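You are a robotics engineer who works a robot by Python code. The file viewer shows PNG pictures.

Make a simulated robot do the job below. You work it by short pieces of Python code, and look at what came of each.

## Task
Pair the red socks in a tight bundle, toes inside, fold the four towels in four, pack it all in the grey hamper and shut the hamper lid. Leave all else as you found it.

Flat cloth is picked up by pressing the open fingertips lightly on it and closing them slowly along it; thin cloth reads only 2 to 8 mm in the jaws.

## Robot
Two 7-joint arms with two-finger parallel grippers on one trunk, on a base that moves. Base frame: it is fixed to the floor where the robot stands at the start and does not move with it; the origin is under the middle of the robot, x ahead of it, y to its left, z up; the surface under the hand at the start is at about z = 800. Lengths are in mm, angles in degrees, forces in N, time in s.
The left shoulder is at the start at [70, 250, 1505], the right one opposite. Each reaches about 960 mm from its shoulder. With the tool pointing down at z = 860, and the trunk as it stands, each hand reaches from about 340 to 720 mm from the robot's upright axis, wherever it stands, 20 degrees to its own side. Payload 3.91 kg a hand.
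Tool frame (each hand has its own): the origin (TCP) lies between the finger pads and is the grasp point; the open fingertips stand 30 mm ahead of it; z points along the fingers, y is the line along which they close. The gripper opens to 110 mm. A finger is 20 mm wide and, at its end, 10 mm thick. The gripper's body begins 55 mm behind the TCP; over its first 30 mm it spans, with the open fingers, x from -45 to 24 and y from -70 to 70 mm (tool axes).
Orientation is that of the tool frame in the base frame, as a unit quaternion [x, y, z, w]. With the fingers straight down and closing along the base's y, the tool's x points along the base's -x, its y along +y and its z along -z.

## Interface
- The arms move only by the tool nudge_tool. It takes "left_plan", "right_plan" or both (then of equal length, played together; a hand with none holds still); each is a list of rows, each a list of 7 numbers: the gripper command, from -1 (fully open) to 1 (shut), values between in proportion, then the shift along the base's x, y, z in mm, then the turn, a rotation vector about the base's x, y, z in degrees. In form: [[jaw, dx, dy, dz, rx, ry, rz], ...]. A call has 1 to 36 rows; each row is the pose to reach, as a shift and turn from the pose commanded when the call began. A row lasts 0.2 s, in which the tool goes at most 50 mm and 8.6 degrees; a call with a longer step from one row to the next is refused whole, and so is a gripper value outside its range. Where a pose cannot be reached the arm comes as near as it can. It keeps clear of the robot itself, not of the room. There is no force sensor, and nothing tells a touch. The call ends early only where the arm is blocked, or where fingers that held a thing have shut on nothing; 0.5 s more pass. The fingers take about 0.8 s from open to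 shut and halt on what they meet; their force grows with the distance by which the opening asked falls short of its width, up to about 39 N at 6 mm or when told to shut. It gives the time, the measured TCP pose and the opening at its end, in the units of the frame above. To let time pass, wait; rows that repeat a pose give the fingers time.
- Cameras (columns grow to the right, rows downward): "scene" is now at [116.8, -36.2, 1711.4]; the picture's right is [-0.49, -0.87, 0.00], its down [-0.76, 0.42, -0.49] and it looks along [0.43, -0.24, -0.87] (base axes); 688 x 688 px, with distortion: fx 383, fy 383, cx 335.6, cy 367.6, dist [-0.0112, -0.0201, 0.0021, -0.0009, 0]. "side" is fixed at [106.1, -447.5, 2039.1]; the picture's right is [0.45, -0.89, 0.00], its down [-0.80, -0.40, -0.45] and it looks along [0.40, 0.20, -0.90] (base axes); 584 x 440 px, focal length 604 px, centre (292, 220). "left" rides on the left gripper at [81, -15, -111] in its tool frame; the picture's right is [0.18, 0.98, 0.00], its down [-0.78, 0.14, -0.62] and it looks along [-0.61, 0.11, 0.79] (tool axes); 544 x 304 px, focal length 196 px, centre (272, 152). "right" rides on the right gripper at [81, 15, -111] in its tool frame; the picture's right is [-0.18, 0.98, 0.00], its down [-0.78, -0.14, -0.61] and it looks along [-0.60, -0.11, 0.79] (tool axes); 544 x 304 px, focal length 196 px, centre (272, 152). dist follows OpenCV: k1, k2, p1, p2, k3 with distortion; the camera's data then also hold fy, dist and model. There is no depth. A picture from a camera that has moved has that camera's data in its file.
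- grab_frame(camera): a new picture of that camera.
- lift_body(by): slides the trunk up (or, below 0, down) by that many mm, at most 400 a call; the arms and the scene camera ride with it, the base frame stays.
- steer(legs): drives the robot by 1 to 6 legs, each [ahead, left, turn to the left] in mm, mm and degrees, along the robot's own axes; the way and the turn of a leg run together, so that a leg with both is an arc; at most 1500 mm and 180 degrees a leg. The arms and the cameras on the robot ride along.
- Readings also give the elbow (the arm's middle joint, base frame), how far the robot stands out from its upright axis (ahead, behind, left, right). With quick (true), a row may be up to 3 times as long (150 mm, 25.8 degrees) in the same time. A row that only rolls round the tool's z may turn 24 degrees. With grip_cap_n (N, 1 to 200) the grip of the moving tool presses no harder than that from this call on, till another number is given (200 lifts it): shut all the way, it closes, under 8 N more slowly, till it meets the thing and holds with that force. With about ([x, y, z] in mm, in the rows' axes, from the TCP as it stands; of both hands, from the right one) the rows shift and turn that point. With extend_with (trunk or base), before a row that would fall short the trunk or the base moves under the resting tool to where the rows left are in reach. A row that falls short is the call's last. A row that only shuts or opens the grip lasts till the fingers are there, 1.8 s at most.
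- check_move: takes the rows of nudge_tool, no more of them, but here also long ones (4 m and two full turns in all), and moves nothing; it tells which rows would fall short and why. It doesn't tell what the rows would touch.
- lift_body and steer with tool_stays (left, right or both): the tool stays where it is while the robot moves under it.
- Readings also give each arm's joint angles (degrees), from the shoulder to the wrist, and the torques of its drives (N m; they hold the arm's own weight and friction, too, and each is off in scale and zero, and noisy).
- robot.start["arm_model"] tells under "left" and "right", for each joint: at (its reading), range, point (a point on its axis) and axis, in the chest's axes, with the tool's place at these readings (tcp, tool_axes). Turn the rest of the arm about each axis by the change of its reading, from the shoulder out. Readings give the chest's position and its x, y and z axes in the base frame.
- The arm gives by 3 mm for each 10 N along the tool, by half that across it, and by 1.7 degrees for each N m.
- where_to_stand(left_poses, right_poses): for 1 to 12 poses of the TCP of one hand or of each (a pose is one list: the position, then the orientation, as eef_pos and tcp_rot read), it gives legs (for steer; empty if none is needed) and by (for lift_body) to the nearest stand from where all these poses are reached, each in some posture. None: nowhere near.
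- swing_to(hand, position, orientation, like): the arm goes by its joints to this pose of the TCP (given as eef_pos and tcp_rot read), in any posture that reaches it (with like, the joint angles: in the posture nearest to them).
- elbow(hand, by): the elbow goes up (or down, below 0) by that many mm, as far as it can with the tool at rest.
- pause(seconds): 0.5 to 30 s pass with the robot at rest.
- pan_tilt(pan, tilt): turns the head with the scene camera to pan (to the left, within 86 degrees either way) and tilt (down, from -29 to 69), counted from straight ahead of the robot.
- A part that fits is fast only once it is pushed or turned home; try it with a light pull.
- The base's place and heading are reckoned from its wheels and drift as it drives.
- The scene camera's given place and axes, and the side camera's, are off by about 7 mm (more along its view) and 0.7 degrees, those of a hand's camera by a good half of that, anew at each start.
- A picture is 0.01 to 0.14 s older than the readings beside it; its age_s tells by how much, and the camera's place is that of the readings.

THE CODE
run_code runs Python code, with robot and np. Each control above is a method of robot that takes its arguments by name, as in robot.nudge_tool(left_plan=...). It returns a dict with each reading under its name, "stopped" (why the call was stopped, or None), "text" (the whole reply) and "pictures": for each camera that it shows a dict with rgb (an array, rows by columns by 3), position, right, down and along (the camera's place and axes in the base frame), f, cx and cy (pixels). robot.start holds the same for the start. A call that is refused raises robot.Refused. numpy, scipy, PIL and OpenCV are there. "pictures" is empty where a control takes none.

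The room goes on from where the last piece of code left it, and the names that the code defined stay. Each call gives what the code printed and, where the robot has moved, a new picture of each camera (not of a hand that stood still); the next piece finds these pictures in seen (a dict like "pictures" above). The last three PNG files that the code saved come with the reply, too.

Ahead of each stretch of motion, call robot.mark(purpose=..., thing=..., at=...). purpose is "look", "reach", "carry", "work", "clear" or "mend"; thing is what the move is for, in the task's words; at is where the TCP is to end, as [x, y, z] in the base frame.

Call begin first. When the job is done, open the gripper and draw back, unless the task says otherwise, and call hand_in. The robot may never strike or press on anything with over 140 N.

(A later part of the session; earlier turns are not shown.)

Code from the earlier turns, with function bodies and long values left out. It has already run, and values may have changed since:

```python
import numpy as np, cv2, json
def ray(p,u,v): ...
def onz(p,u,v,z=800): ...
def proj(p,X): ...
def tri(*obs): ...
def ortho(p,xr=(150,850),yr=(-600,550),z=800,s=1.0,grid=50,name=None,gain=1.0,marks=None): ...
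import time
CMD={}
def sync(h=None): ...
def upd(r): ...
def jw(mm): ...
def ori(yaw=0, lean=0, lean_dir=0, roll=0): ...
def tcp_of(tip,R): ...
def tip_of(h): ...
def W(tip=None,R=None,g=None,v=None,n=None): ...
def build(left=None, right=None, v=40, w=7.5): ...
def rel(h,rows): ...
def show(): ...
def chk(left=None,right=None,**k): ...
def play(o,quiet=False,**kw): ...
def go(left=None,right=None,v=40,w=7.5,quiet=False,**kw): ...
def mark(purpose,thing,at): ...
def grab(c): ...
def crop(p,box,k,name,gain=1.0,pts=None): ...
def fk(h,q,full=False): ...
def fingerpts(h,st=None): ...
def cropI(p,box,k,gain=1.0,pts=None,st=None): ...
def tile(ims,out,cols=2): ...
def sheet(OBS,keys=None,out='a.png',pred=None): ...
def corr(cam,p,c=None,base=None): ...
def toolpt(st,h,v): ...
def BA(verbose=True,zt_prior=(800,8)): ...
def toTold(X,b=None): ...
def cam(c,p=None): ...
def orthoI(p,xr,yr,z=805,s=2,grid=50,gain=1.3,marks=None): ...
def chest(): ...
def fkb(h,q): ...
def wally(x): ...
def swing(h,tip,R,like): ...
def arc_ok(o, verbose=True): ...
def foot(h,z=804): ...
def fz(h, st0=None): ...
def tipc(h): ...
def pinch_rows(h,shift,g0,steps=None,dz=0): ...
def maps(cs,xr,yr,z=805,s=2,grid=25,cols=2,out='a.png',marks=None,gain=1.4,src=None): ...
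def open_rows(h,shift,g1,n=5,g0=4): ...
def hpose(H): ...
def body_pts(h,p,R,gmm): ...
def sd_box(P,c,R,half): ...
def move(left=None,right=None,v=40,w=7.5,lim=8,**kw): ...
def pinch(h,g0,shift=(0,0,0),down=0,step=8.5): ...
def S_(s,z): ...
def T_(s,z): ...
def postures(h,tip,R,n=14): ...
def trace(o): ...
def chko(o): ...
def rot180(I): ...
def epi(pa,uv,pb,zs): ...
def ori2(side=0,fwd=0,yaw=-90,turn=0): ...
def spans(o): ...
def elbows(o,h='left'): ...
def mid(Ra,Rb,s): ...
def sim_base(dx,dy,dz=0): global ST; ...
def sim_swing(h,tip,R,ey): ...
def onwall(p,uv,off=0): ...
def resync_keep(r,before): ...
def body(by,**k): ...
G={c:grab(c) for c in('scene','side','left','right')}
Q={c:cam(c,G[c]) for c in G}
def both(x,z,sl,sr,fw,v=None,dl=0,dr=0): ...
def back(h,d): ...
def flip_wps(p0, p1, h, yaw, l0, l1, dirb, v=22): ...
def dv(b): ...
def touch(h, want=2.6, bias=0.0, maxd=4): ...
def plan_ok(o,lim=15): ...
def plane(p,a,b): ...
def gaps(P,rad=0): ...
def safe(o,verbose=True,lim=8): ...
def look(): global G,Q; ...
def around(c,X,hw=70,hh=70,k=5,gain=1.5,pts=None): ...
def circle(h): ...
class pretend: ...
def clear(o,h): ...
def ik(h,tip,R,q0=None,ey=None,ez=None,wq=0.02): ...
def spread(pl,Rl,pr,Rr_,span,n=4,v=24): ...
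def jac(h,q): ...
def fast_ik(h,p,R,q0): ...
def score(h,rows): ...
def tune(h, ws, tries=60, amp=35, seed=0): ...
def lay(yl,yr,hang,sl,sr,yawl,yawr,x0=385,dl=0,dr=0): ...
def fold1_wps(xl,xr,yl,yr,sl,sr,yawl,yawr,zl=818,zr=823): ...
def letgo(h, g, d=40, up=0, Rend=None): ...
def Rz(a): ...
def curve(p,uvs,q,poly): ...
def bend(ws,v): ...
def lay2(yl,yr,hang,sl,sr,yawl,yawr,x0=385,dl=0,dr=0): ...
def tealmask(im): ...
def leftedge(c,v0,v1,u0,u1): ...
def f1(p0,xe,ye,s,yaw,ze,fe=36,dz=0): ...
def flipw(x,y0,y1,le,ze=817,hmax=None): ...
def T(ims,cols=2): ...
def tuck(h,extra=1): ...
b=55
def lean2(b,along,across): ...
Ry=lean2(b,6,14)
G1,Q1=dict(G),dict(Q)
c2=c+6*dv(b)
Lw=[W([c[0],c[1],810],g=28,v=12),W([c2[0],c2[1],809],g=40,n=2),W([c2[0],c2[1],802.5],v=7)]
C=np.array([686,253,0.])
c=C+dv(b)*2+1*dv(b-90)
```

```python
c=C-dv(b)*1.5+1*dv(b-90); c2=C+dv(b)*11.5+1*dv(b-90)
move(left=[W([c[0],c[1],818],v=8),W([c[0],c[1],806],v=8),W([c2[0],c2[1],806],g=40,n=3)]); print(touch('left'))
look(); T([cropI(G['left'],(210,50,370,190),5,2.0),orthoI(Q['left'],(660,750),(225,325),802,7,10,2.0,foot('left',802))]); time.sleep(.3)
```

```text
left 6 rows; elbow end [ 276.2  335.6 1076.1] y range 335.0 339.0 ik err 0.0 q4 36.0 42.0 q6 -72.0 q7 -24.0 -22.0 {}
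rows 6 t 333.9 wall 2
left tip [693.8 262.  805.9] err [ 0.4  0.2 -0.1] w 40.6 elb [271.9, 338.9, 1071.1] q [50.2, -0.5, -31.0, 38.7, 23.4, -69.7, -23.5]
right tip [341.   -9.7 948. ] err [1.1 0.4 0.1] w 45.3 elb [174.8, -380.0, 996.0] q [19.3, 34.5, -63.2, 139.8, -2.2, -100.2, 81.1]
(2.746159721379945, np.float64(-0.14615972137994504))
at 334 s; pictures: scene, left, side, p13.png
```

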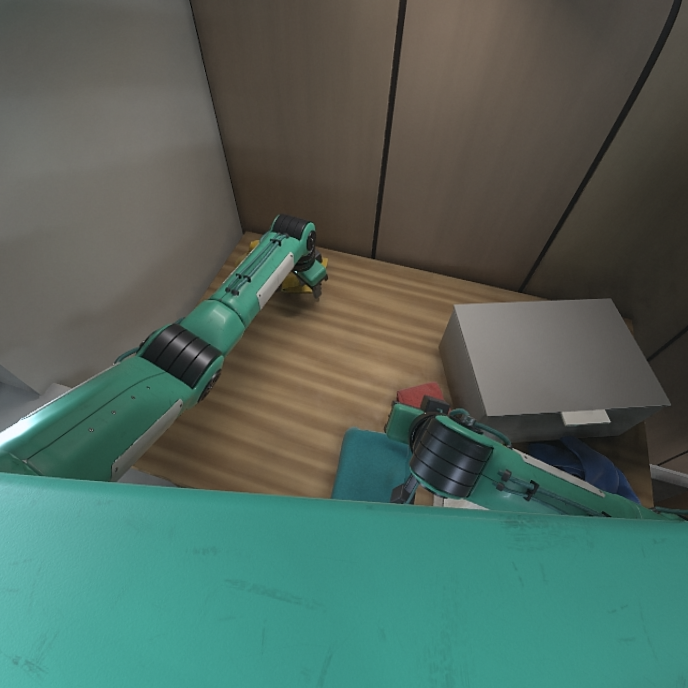

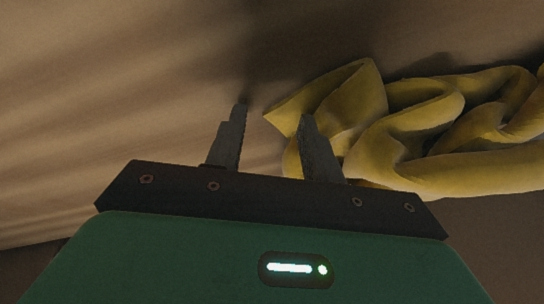

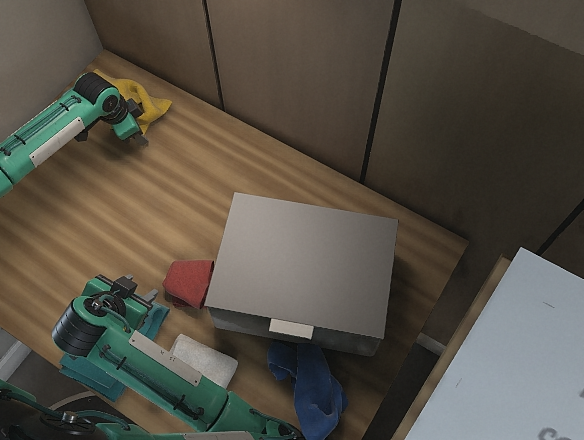

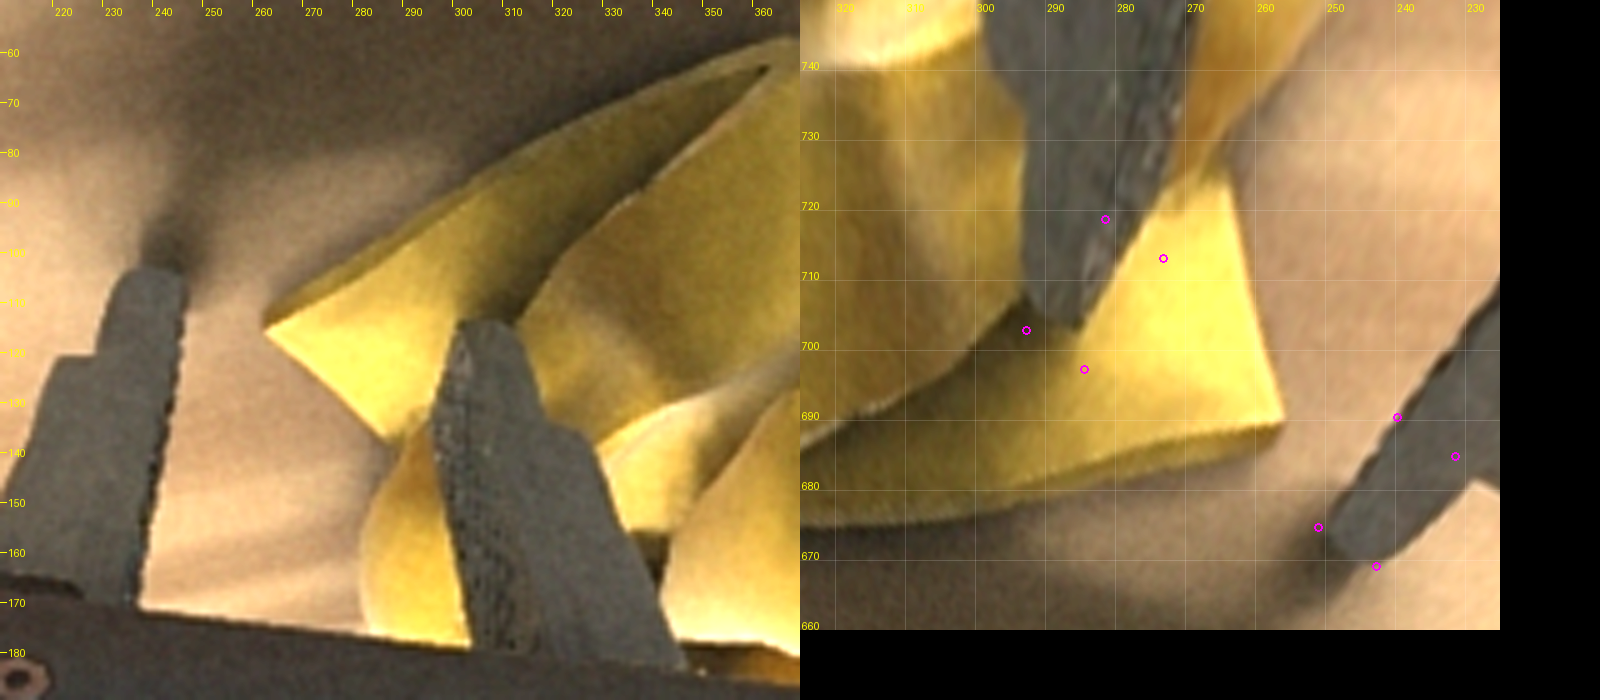

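```python
move(left=[W(tipc('left')-[0,0,5],n=1)],quiet=True); d,e=touch('left'); print(d,e)
rows=pinch('left',40,9*dv(b)+[0,0,-1.5],max(d,0),step=7)
mark('work','yellow towel',rows[-1][0]); play({'left':rows})
mark('carry','yellow towel',CMD['left'][0]+[0,0,172]); body(172); show()
look(); T([cropI(G['left'],(150,20,410,200),3.4,1.8),around('right',tipc('left')-[0,0,60],70,60,6,1.4),around('side',tipc('left')-[0,0,80],70,60,6,1.3),around('scene',tipc('left')-[0,0,80],70,60,6,1.3)]); time.sleep(.3)
```

```text
left 1 rows; elbow end [ 276.7  334.  1076.3] y range 334.0 334.0 ik err 0.0 q4 35.0 35.0 q6 -68.0 q7 -24.0 -24.0 {}
1.5461597213798997 1.0538402786201004
rows 7 t 336.0 wall 2
left tip [699.2 269.5 798.9] err [0.7 0.3 1. ] w 2.8 elb [279.9, 335.1, 1081.0] q [51.9, -1.2, -30.7, 33.9, 23.7, -67.3, -25.1]
right tip [340.7  -9.8 948. ] err [0.8 0.3 0.1] w 45.3 elb [174.8, -380.0, 996.0] q [19.3, 34.5, -63.2, 139.7, -2.2, -100.2, 81.1]
None [-73.4, 50.6, 1485.0]
left tip [699.9 269.8 969.1] err [ 1.4  0.6 -0.8] w 2.8 elb [279.1, 336.0, 1251.9] q [51.8, -1.1, -31.1, 34.1, 23.9, -67.4, -25.0]
right tip [ 340.6  -10.2 1119.7] err [ 0.7 -0.1 -0.2] w 45.3 elb [174.0, -380.0, 1167.1] q [19.2, 34.5, -63.2, 140.0, -2.3, -100.3, 81.0]
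at 339 s; pictures: scene, right, left, side, p14.png
```

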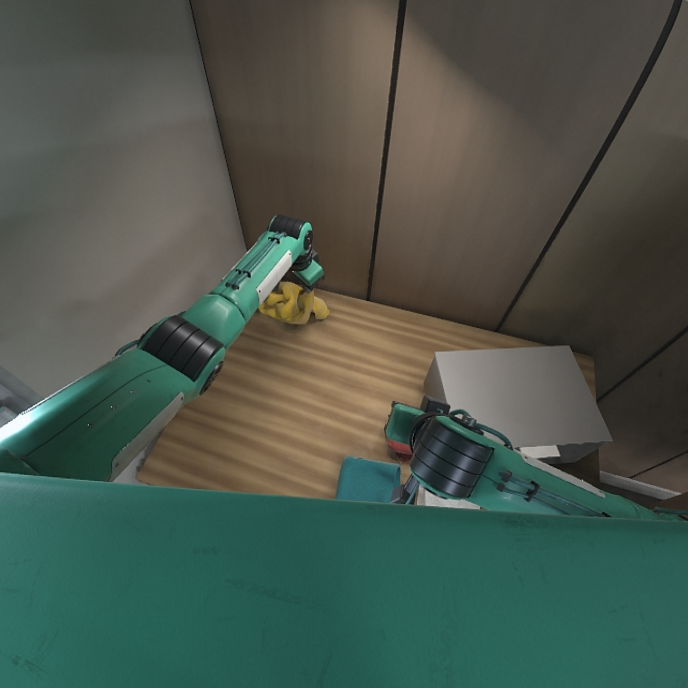

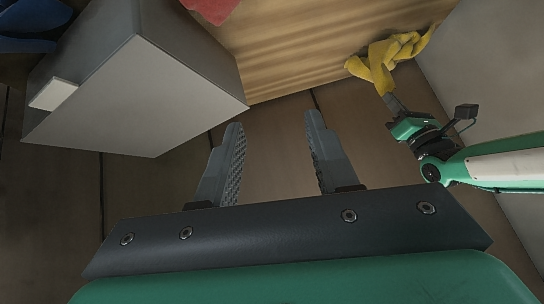

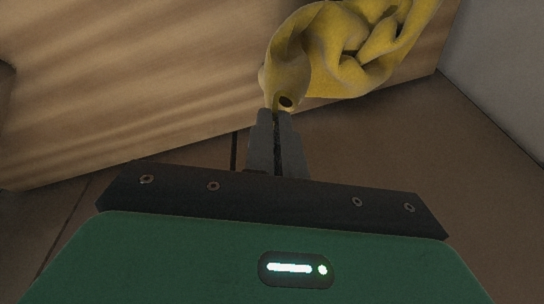

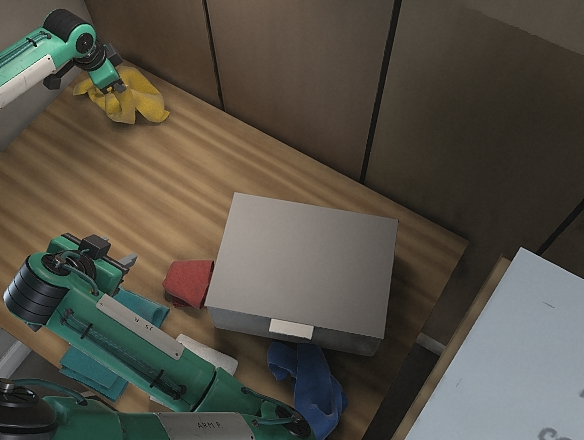

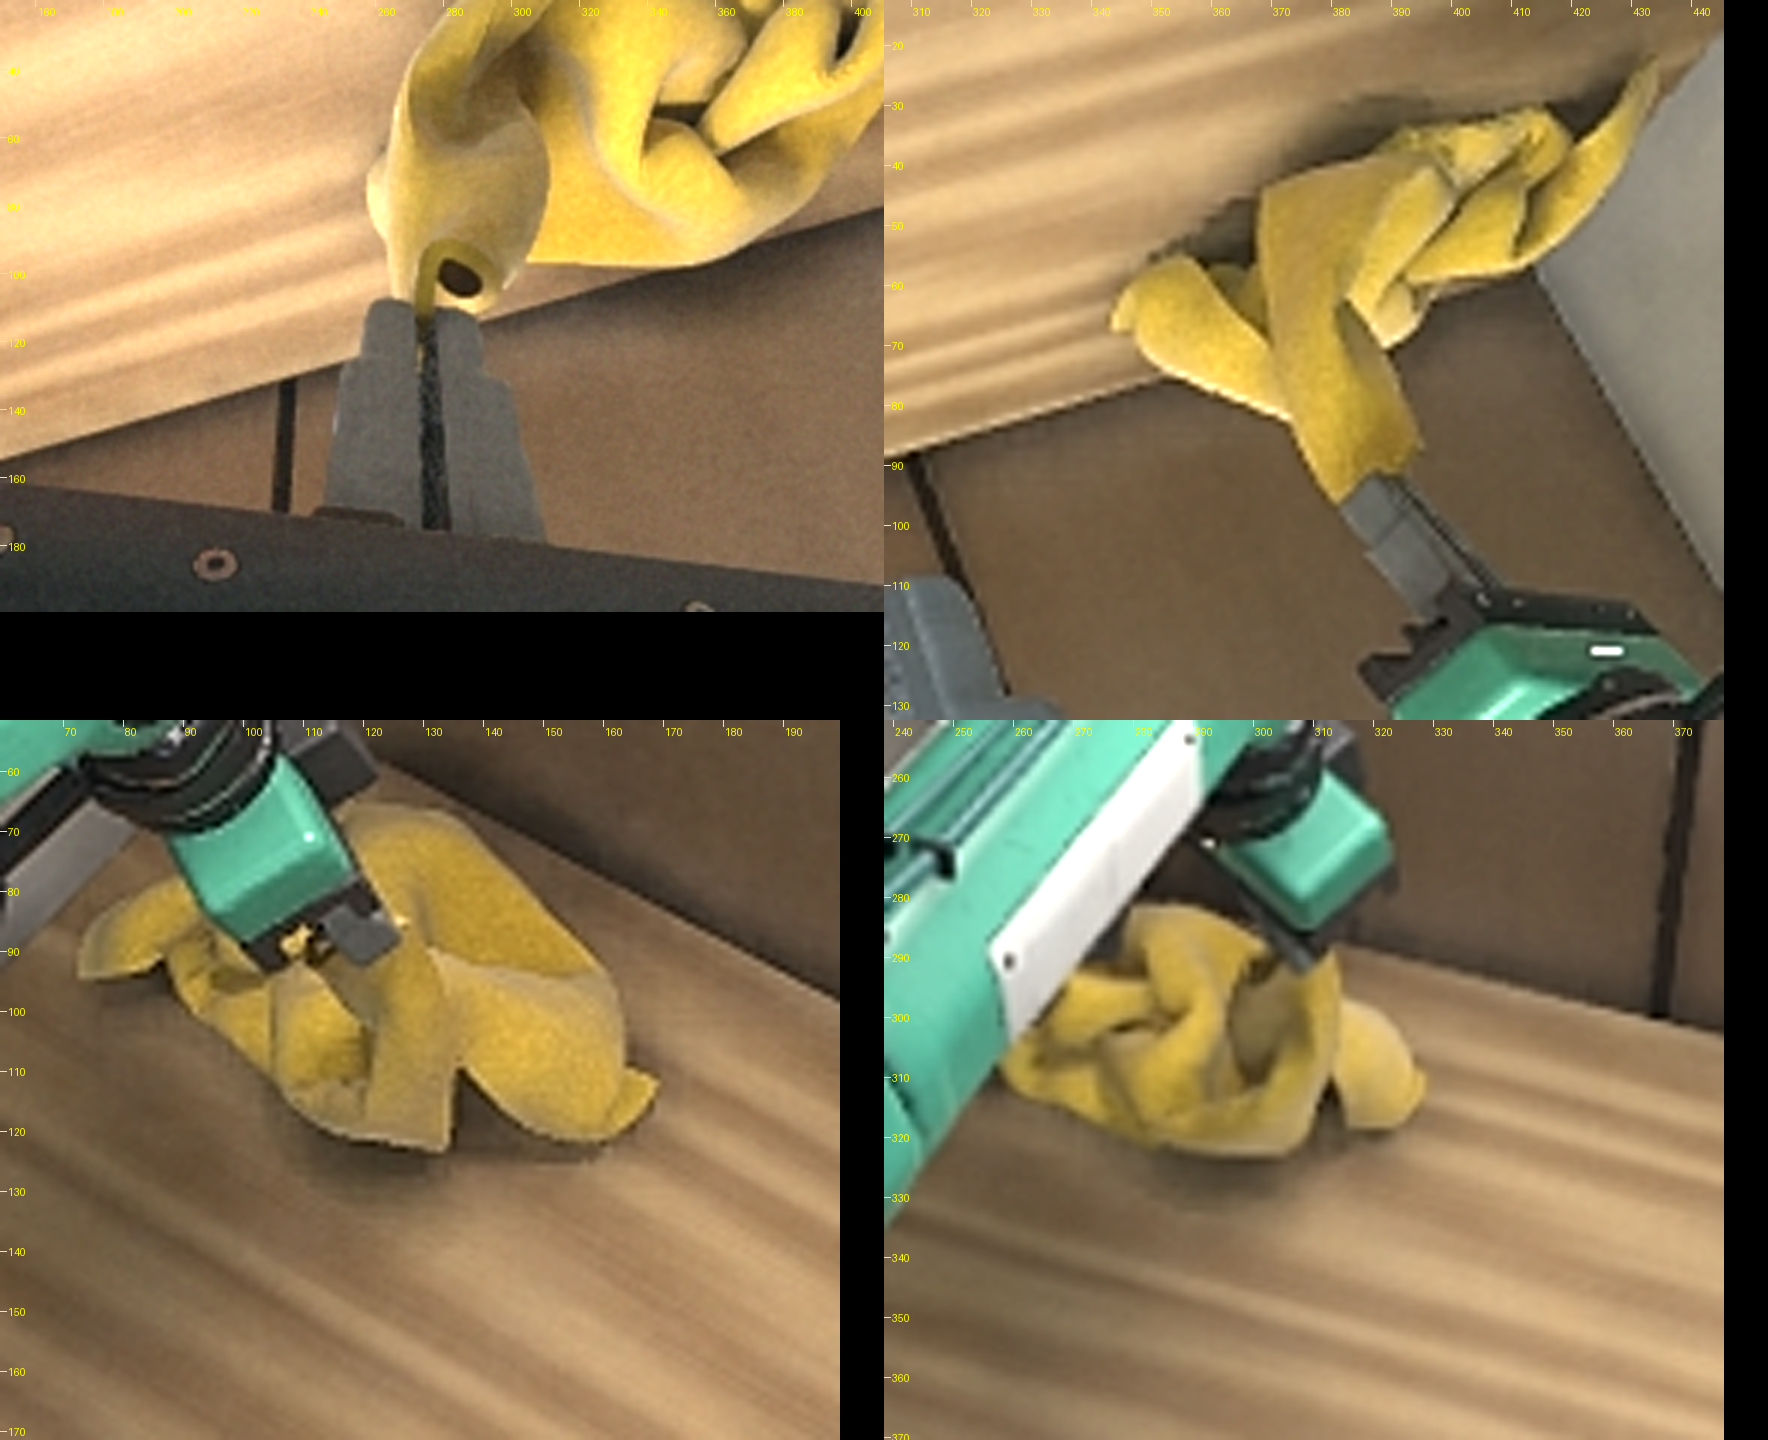

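```python
Lw=[W([665,270,1090],ori(-20,30,-25),v=30),W([590,230,1230],ori(5,50,-40),v=34),W([535,195,1325],ori(20,64,-48),v=26)]
o=build(Lw)
if plan_ok(o,8):
    mark('carry','yellow towel',tcp_of(Lw[-1]['tip'],Lw[-1]['R'])); play(o); time.sleep(3.5)
    look(); X=[535,195,1080]; T([around('scene',X,90,120,3.5,1.3),around('side',X,100,120,3.5,1.3),cropI(G['left'],(0,0,544,304),1.6,1.6),cropI(G['right'],(0,0,544,304),1.6,1.3)]); time.sleep(.3)
```

```text
left 14 rows; elbow end [ 164.3  282.5 1144.1] y range 282.0 384.0 ik err 0.0 q4 45.0 114.0 q6 -95.0 q7 -21.0 34.0 {}
check: every row is in reach
rows 14 t 342.5 wall 5
left tip [ 534.8  195.2 1325.9] err [-0.3  0.2  0.9] w 2.5 elb [162.9, 287.1, 1144.1] q [27.7, -7.2, 0.7, 114.9, 41.8, -95.0, 35.0]
right tip [ 340.7   -9.9 1119.8] err [ 0.8  0.2 -0.1] w 45.3 elb [174.1, -379.0, 1168.2] q [19.3, 34.4, -63.1, 139.7, -2.2, -100.2, 81.0]
at 346 s; pictures: scene, left, side, p15.png
```

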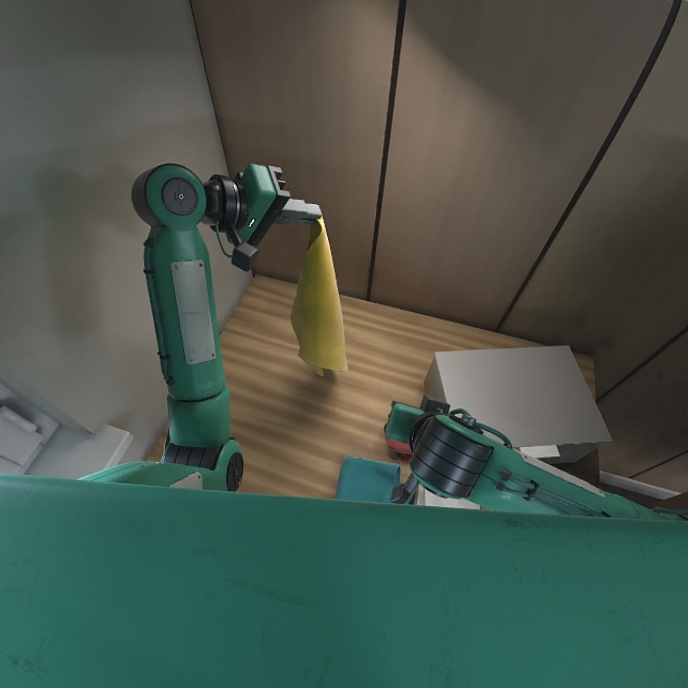

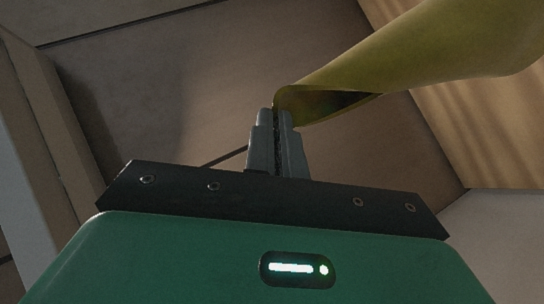

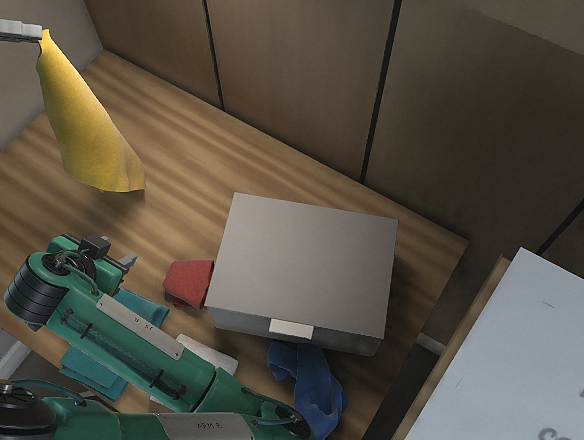

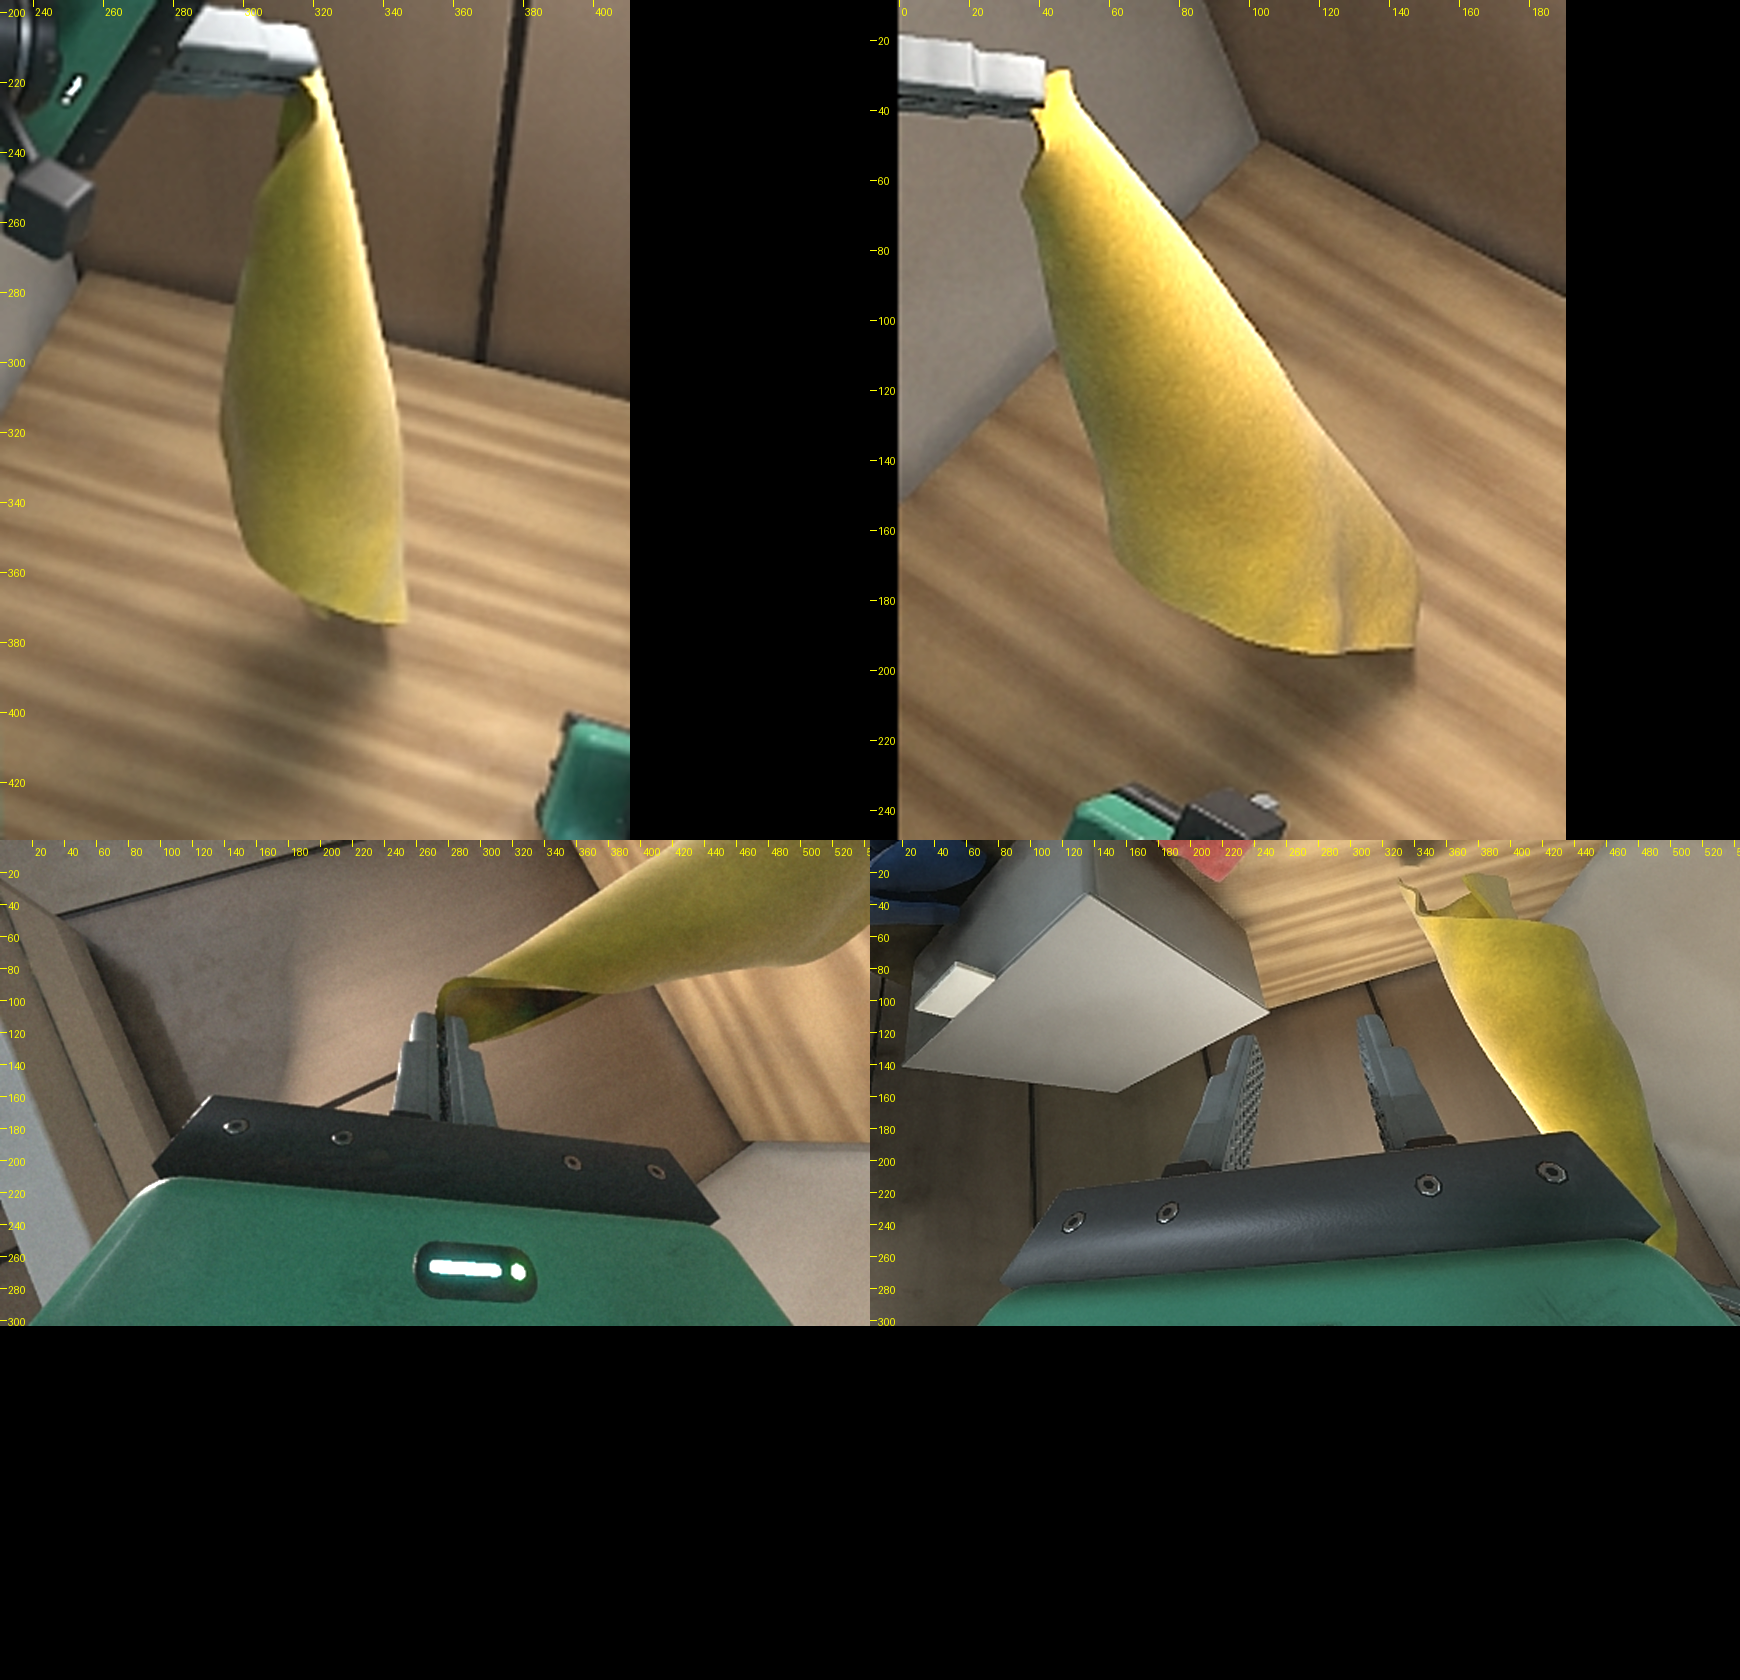

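```python
print(tri((Q['scene'],346,374),(Q['side'],147,194),(Q['right'],331,25)),tri((Q['scene'],301,355),(Q['side'],62,170),(Q['right'],443,57)),tri((Q['scene'],323,372),(Q['right'],373,22)))
R0=CMD['left'][1]; P0=tipc('left'); P1=np.array([480,185,1325.])
for turn in(-65,-80):
    Lw=[W(P0+(P1-P0)*s,Rz(turn*s)*R0) for s in(1/3,2/3,1)]
    Rr=ori(70,72,70); tp=np.array([520,-20,1070.])
    Rw=[W(tipc('right')+(tp-tipc('right'))*s+[0,-30*np.sin(np.pi*s),0],mid(CMD['right'][1],Rr,s)) for s in(1/3,2/3,1)]
    safe(build(Lw,Rw))
circle('right')
```

```text
(array([544.7, 140.1, 855.4]), [3.6, 4.9, 7.9]) (array([ 449.9,  214.9, 1051.6]), [4.6, 5.4, 1.4]) (array([490.4, 185.1, 932.9]), [1.6, 1.6])
left 11 rows; elbow end [ 241.6  463.7 1253.2] y range 296.0 464.0 ik err 0.0 q4 82.0 112.0 q6 -106.0 q7 4.0 32.0 {'elbow-wall': (30, 10)}
right 11 rows; elbow end [ 244.5 -472.4 1312. ] y range -508.0 -420.0 ik err 0.0 q4 95.0 139.0 q6 -88.0 q7 57.0 79.0 {'arm-easel': (-39, 6), 'upper-easel': (-49, 6), 'elbow-easel': (-64, 6)}
NOT SAFE
left 11 rows; elbow end [ 275.5  490.7 1329.8] y range 298.0 491.0 ik err 0.0 q4 71.0 111.0 q6 -106.0 q7 -12.0 31.0 {'arm-wall': (25, 10), 'upper-wall': (15, 10), 'elbow-wall': (0, 10)}
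right 11 rows; elbow end [ 244.5 -472.4 1312. ] y range -508.0 -420.0 ik err 0.0 q4 95.0 139.0 q6 -88.0 q7 57.0 79.0 {'arm-easel': (-39, 6), 'upper-easel': (-49, 6), 'elbow-easel': (-64, 6)}
NOT SAFE
right elbow [ 173.9 -378.9 1168.1] lowest [ -31.5 -234.9 1092.4]
at 346 s; pictures: none, as the robot has not moved
```

```python
Lw=[W(P0+(np.array([545,205,1325.])-P0)*s,ori(20+120*s,64-6*s,-48+18*s)) for s in(.25,.5,.75,1)]
o=build(Lw,w=7)
if plan_ok(o,8):
    mark('work','yellow towel',tcp_of(Lw[-1]['tip'],Lw[-1]['R'])); play(o); tuck('right',4); time.sleep(3)
    look(); X=[545,205,1080]; T([around('scene',X,90,120,3.5,1.3),around('side',X,100,120,3.5,1.3),cropI(G['left'],(0,0,544,304),1.6,1.6),cropI(G['right'],(0,0,544,304),1.6,1.3)]); time.sleep(.3)
```

```text
left 16 rows; elbow end [ 162.2  244.7 1149.2] y range 245.0 275.0 ik err 0.0 q4 114.0 118.0 q6 -97.0 q7 40.0 146.0 {}
check: every row is in reach
rows 16 t 353.9 wall 7
left tip [ 545.2  205.6 1325.2] err [0.3 0.7 0.3] w 2.5 elb [162.0, 258.8, 1146.8] q [27.4, -11.0, -3.6, 118.8, 20.1, -95.3, 148.3]
right tip [ 340.6  -10.  1119.9] err [ 0.7  0.1 -0. ] w 45.3 elb [174.0, -379.8, 1167.8] q [19.2, 34.4, -63.1, 139.7, -2.2, -100.1, 81.0]
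right elbow [ 173.3 -378.8 1168.4] lowest [ -32.  -235.2 1093. ]
None [21.2, -289.1, 1098.9] [-5.0, 16.3, -38.5, 139.7, -14.5, -95.5, 50.6]
at 359 s; pictures: scene, left, side, p16.png
```

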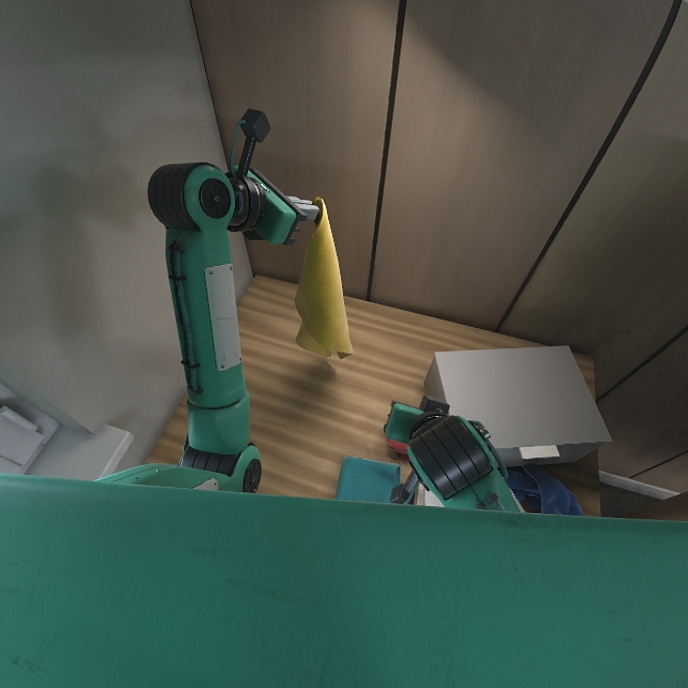

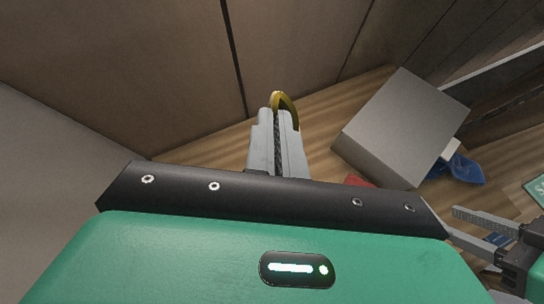

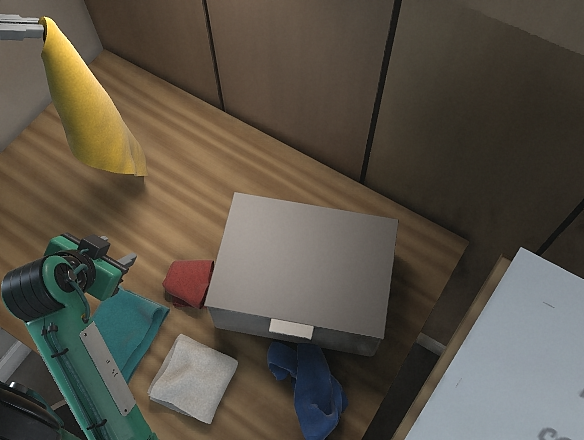

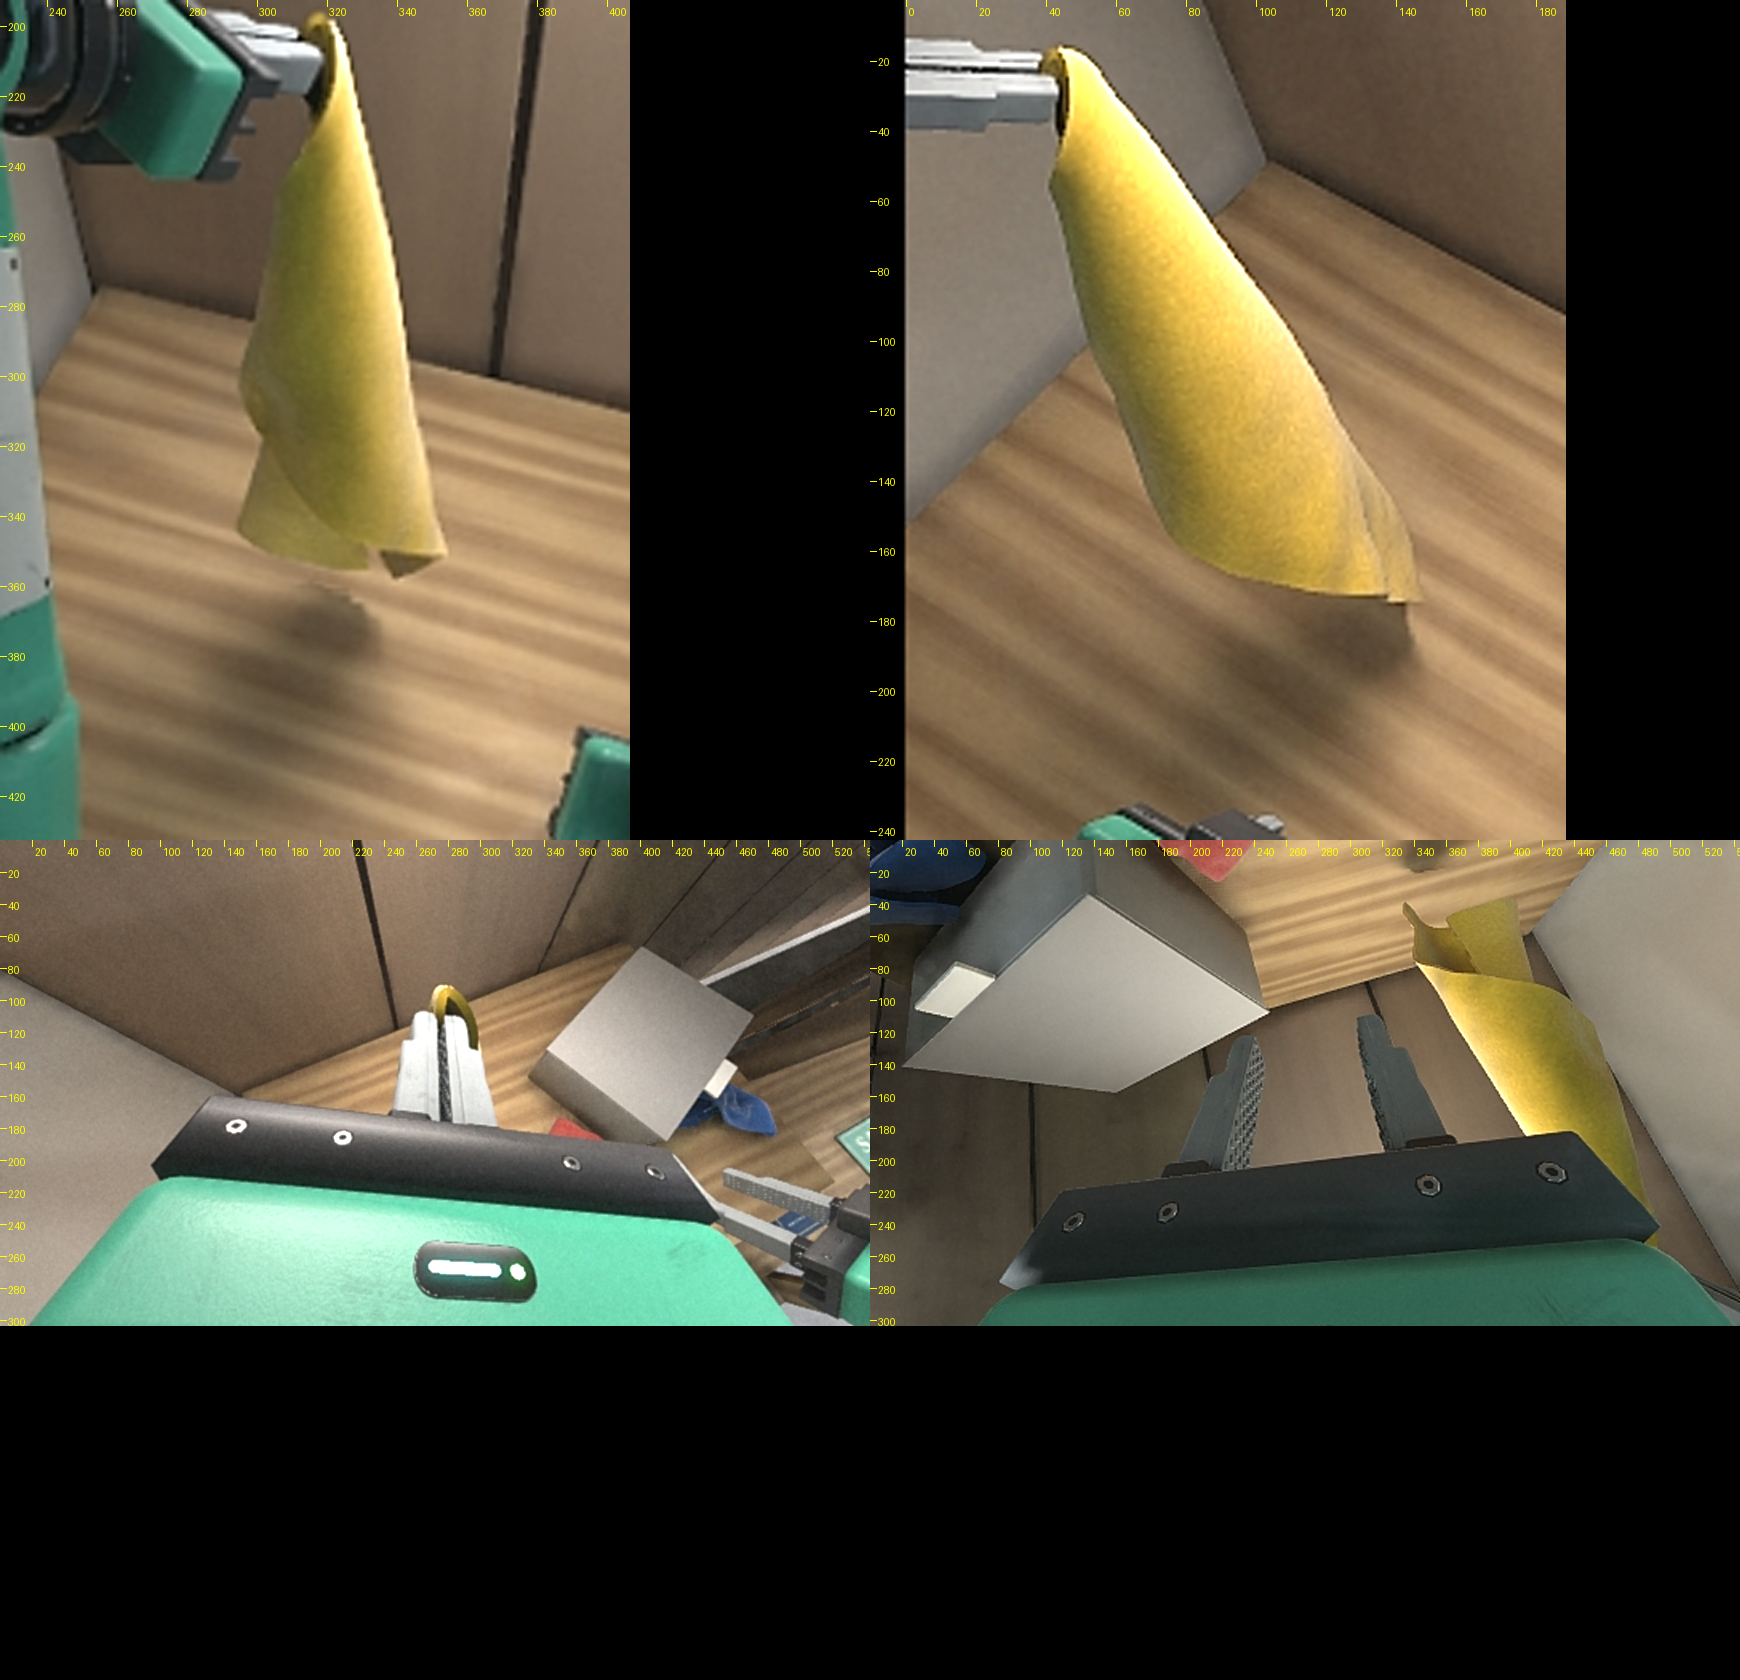

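```python
R0=CMD['left'][1]; P0=tipc('left'); P1=np.array([500,175,1325.]); turn=-62
Lw=[W(P0+(P1-P0)*s,Rz(turn*s)*R0) for s in(1/3,2/3,1)]
o=build(Lw,w=6)
if plan_ok(o,8):
    mark('work','yellow towel',tcp_of(Lw[-1]['tip'],Lw[-1]['R'])); play(o); time.sleep(3.5)
    look(); X=[500,175,1080]; T([around('scene',X,90,120,3.5,1.3),around('side',X,100,120,3.5,1.3),cropI(G['left'],(0,0,544,304),1.6,1.6),cropI(G['right'],(244,0,544,240),2.8,1.3)]); time.sleep(.3)
```

```text
left 11 rows; elbow end [ 223.2  406.3 1207. ] y range 267.0 406.0 ik err 0.0 q4 93.0 117.0 q6 -105.0 q7 121.0 145.0 {}
check: every row is in reach
rows 11 t 362.1 wall 4
left tip [ 500.6  175.4 1325.7] err [0.7 0.5 0.6] w 2.5 elb [221.2, 440.0, 1216.9] q [43.6, 14.5, -18.7, 94.5, 87.1, -99.7, 122.0]
right tip [ 340.5   -9.  1120. ] err [0.5 1.1 0.1] w 45.3 elb [22.1, -289.0, 1099.0] q [-4.9, 16.3, -38.8, 139.8, -14.7, -95.6, 50.8]
at 365 s; pictures: scene, left, side, p17.png
```

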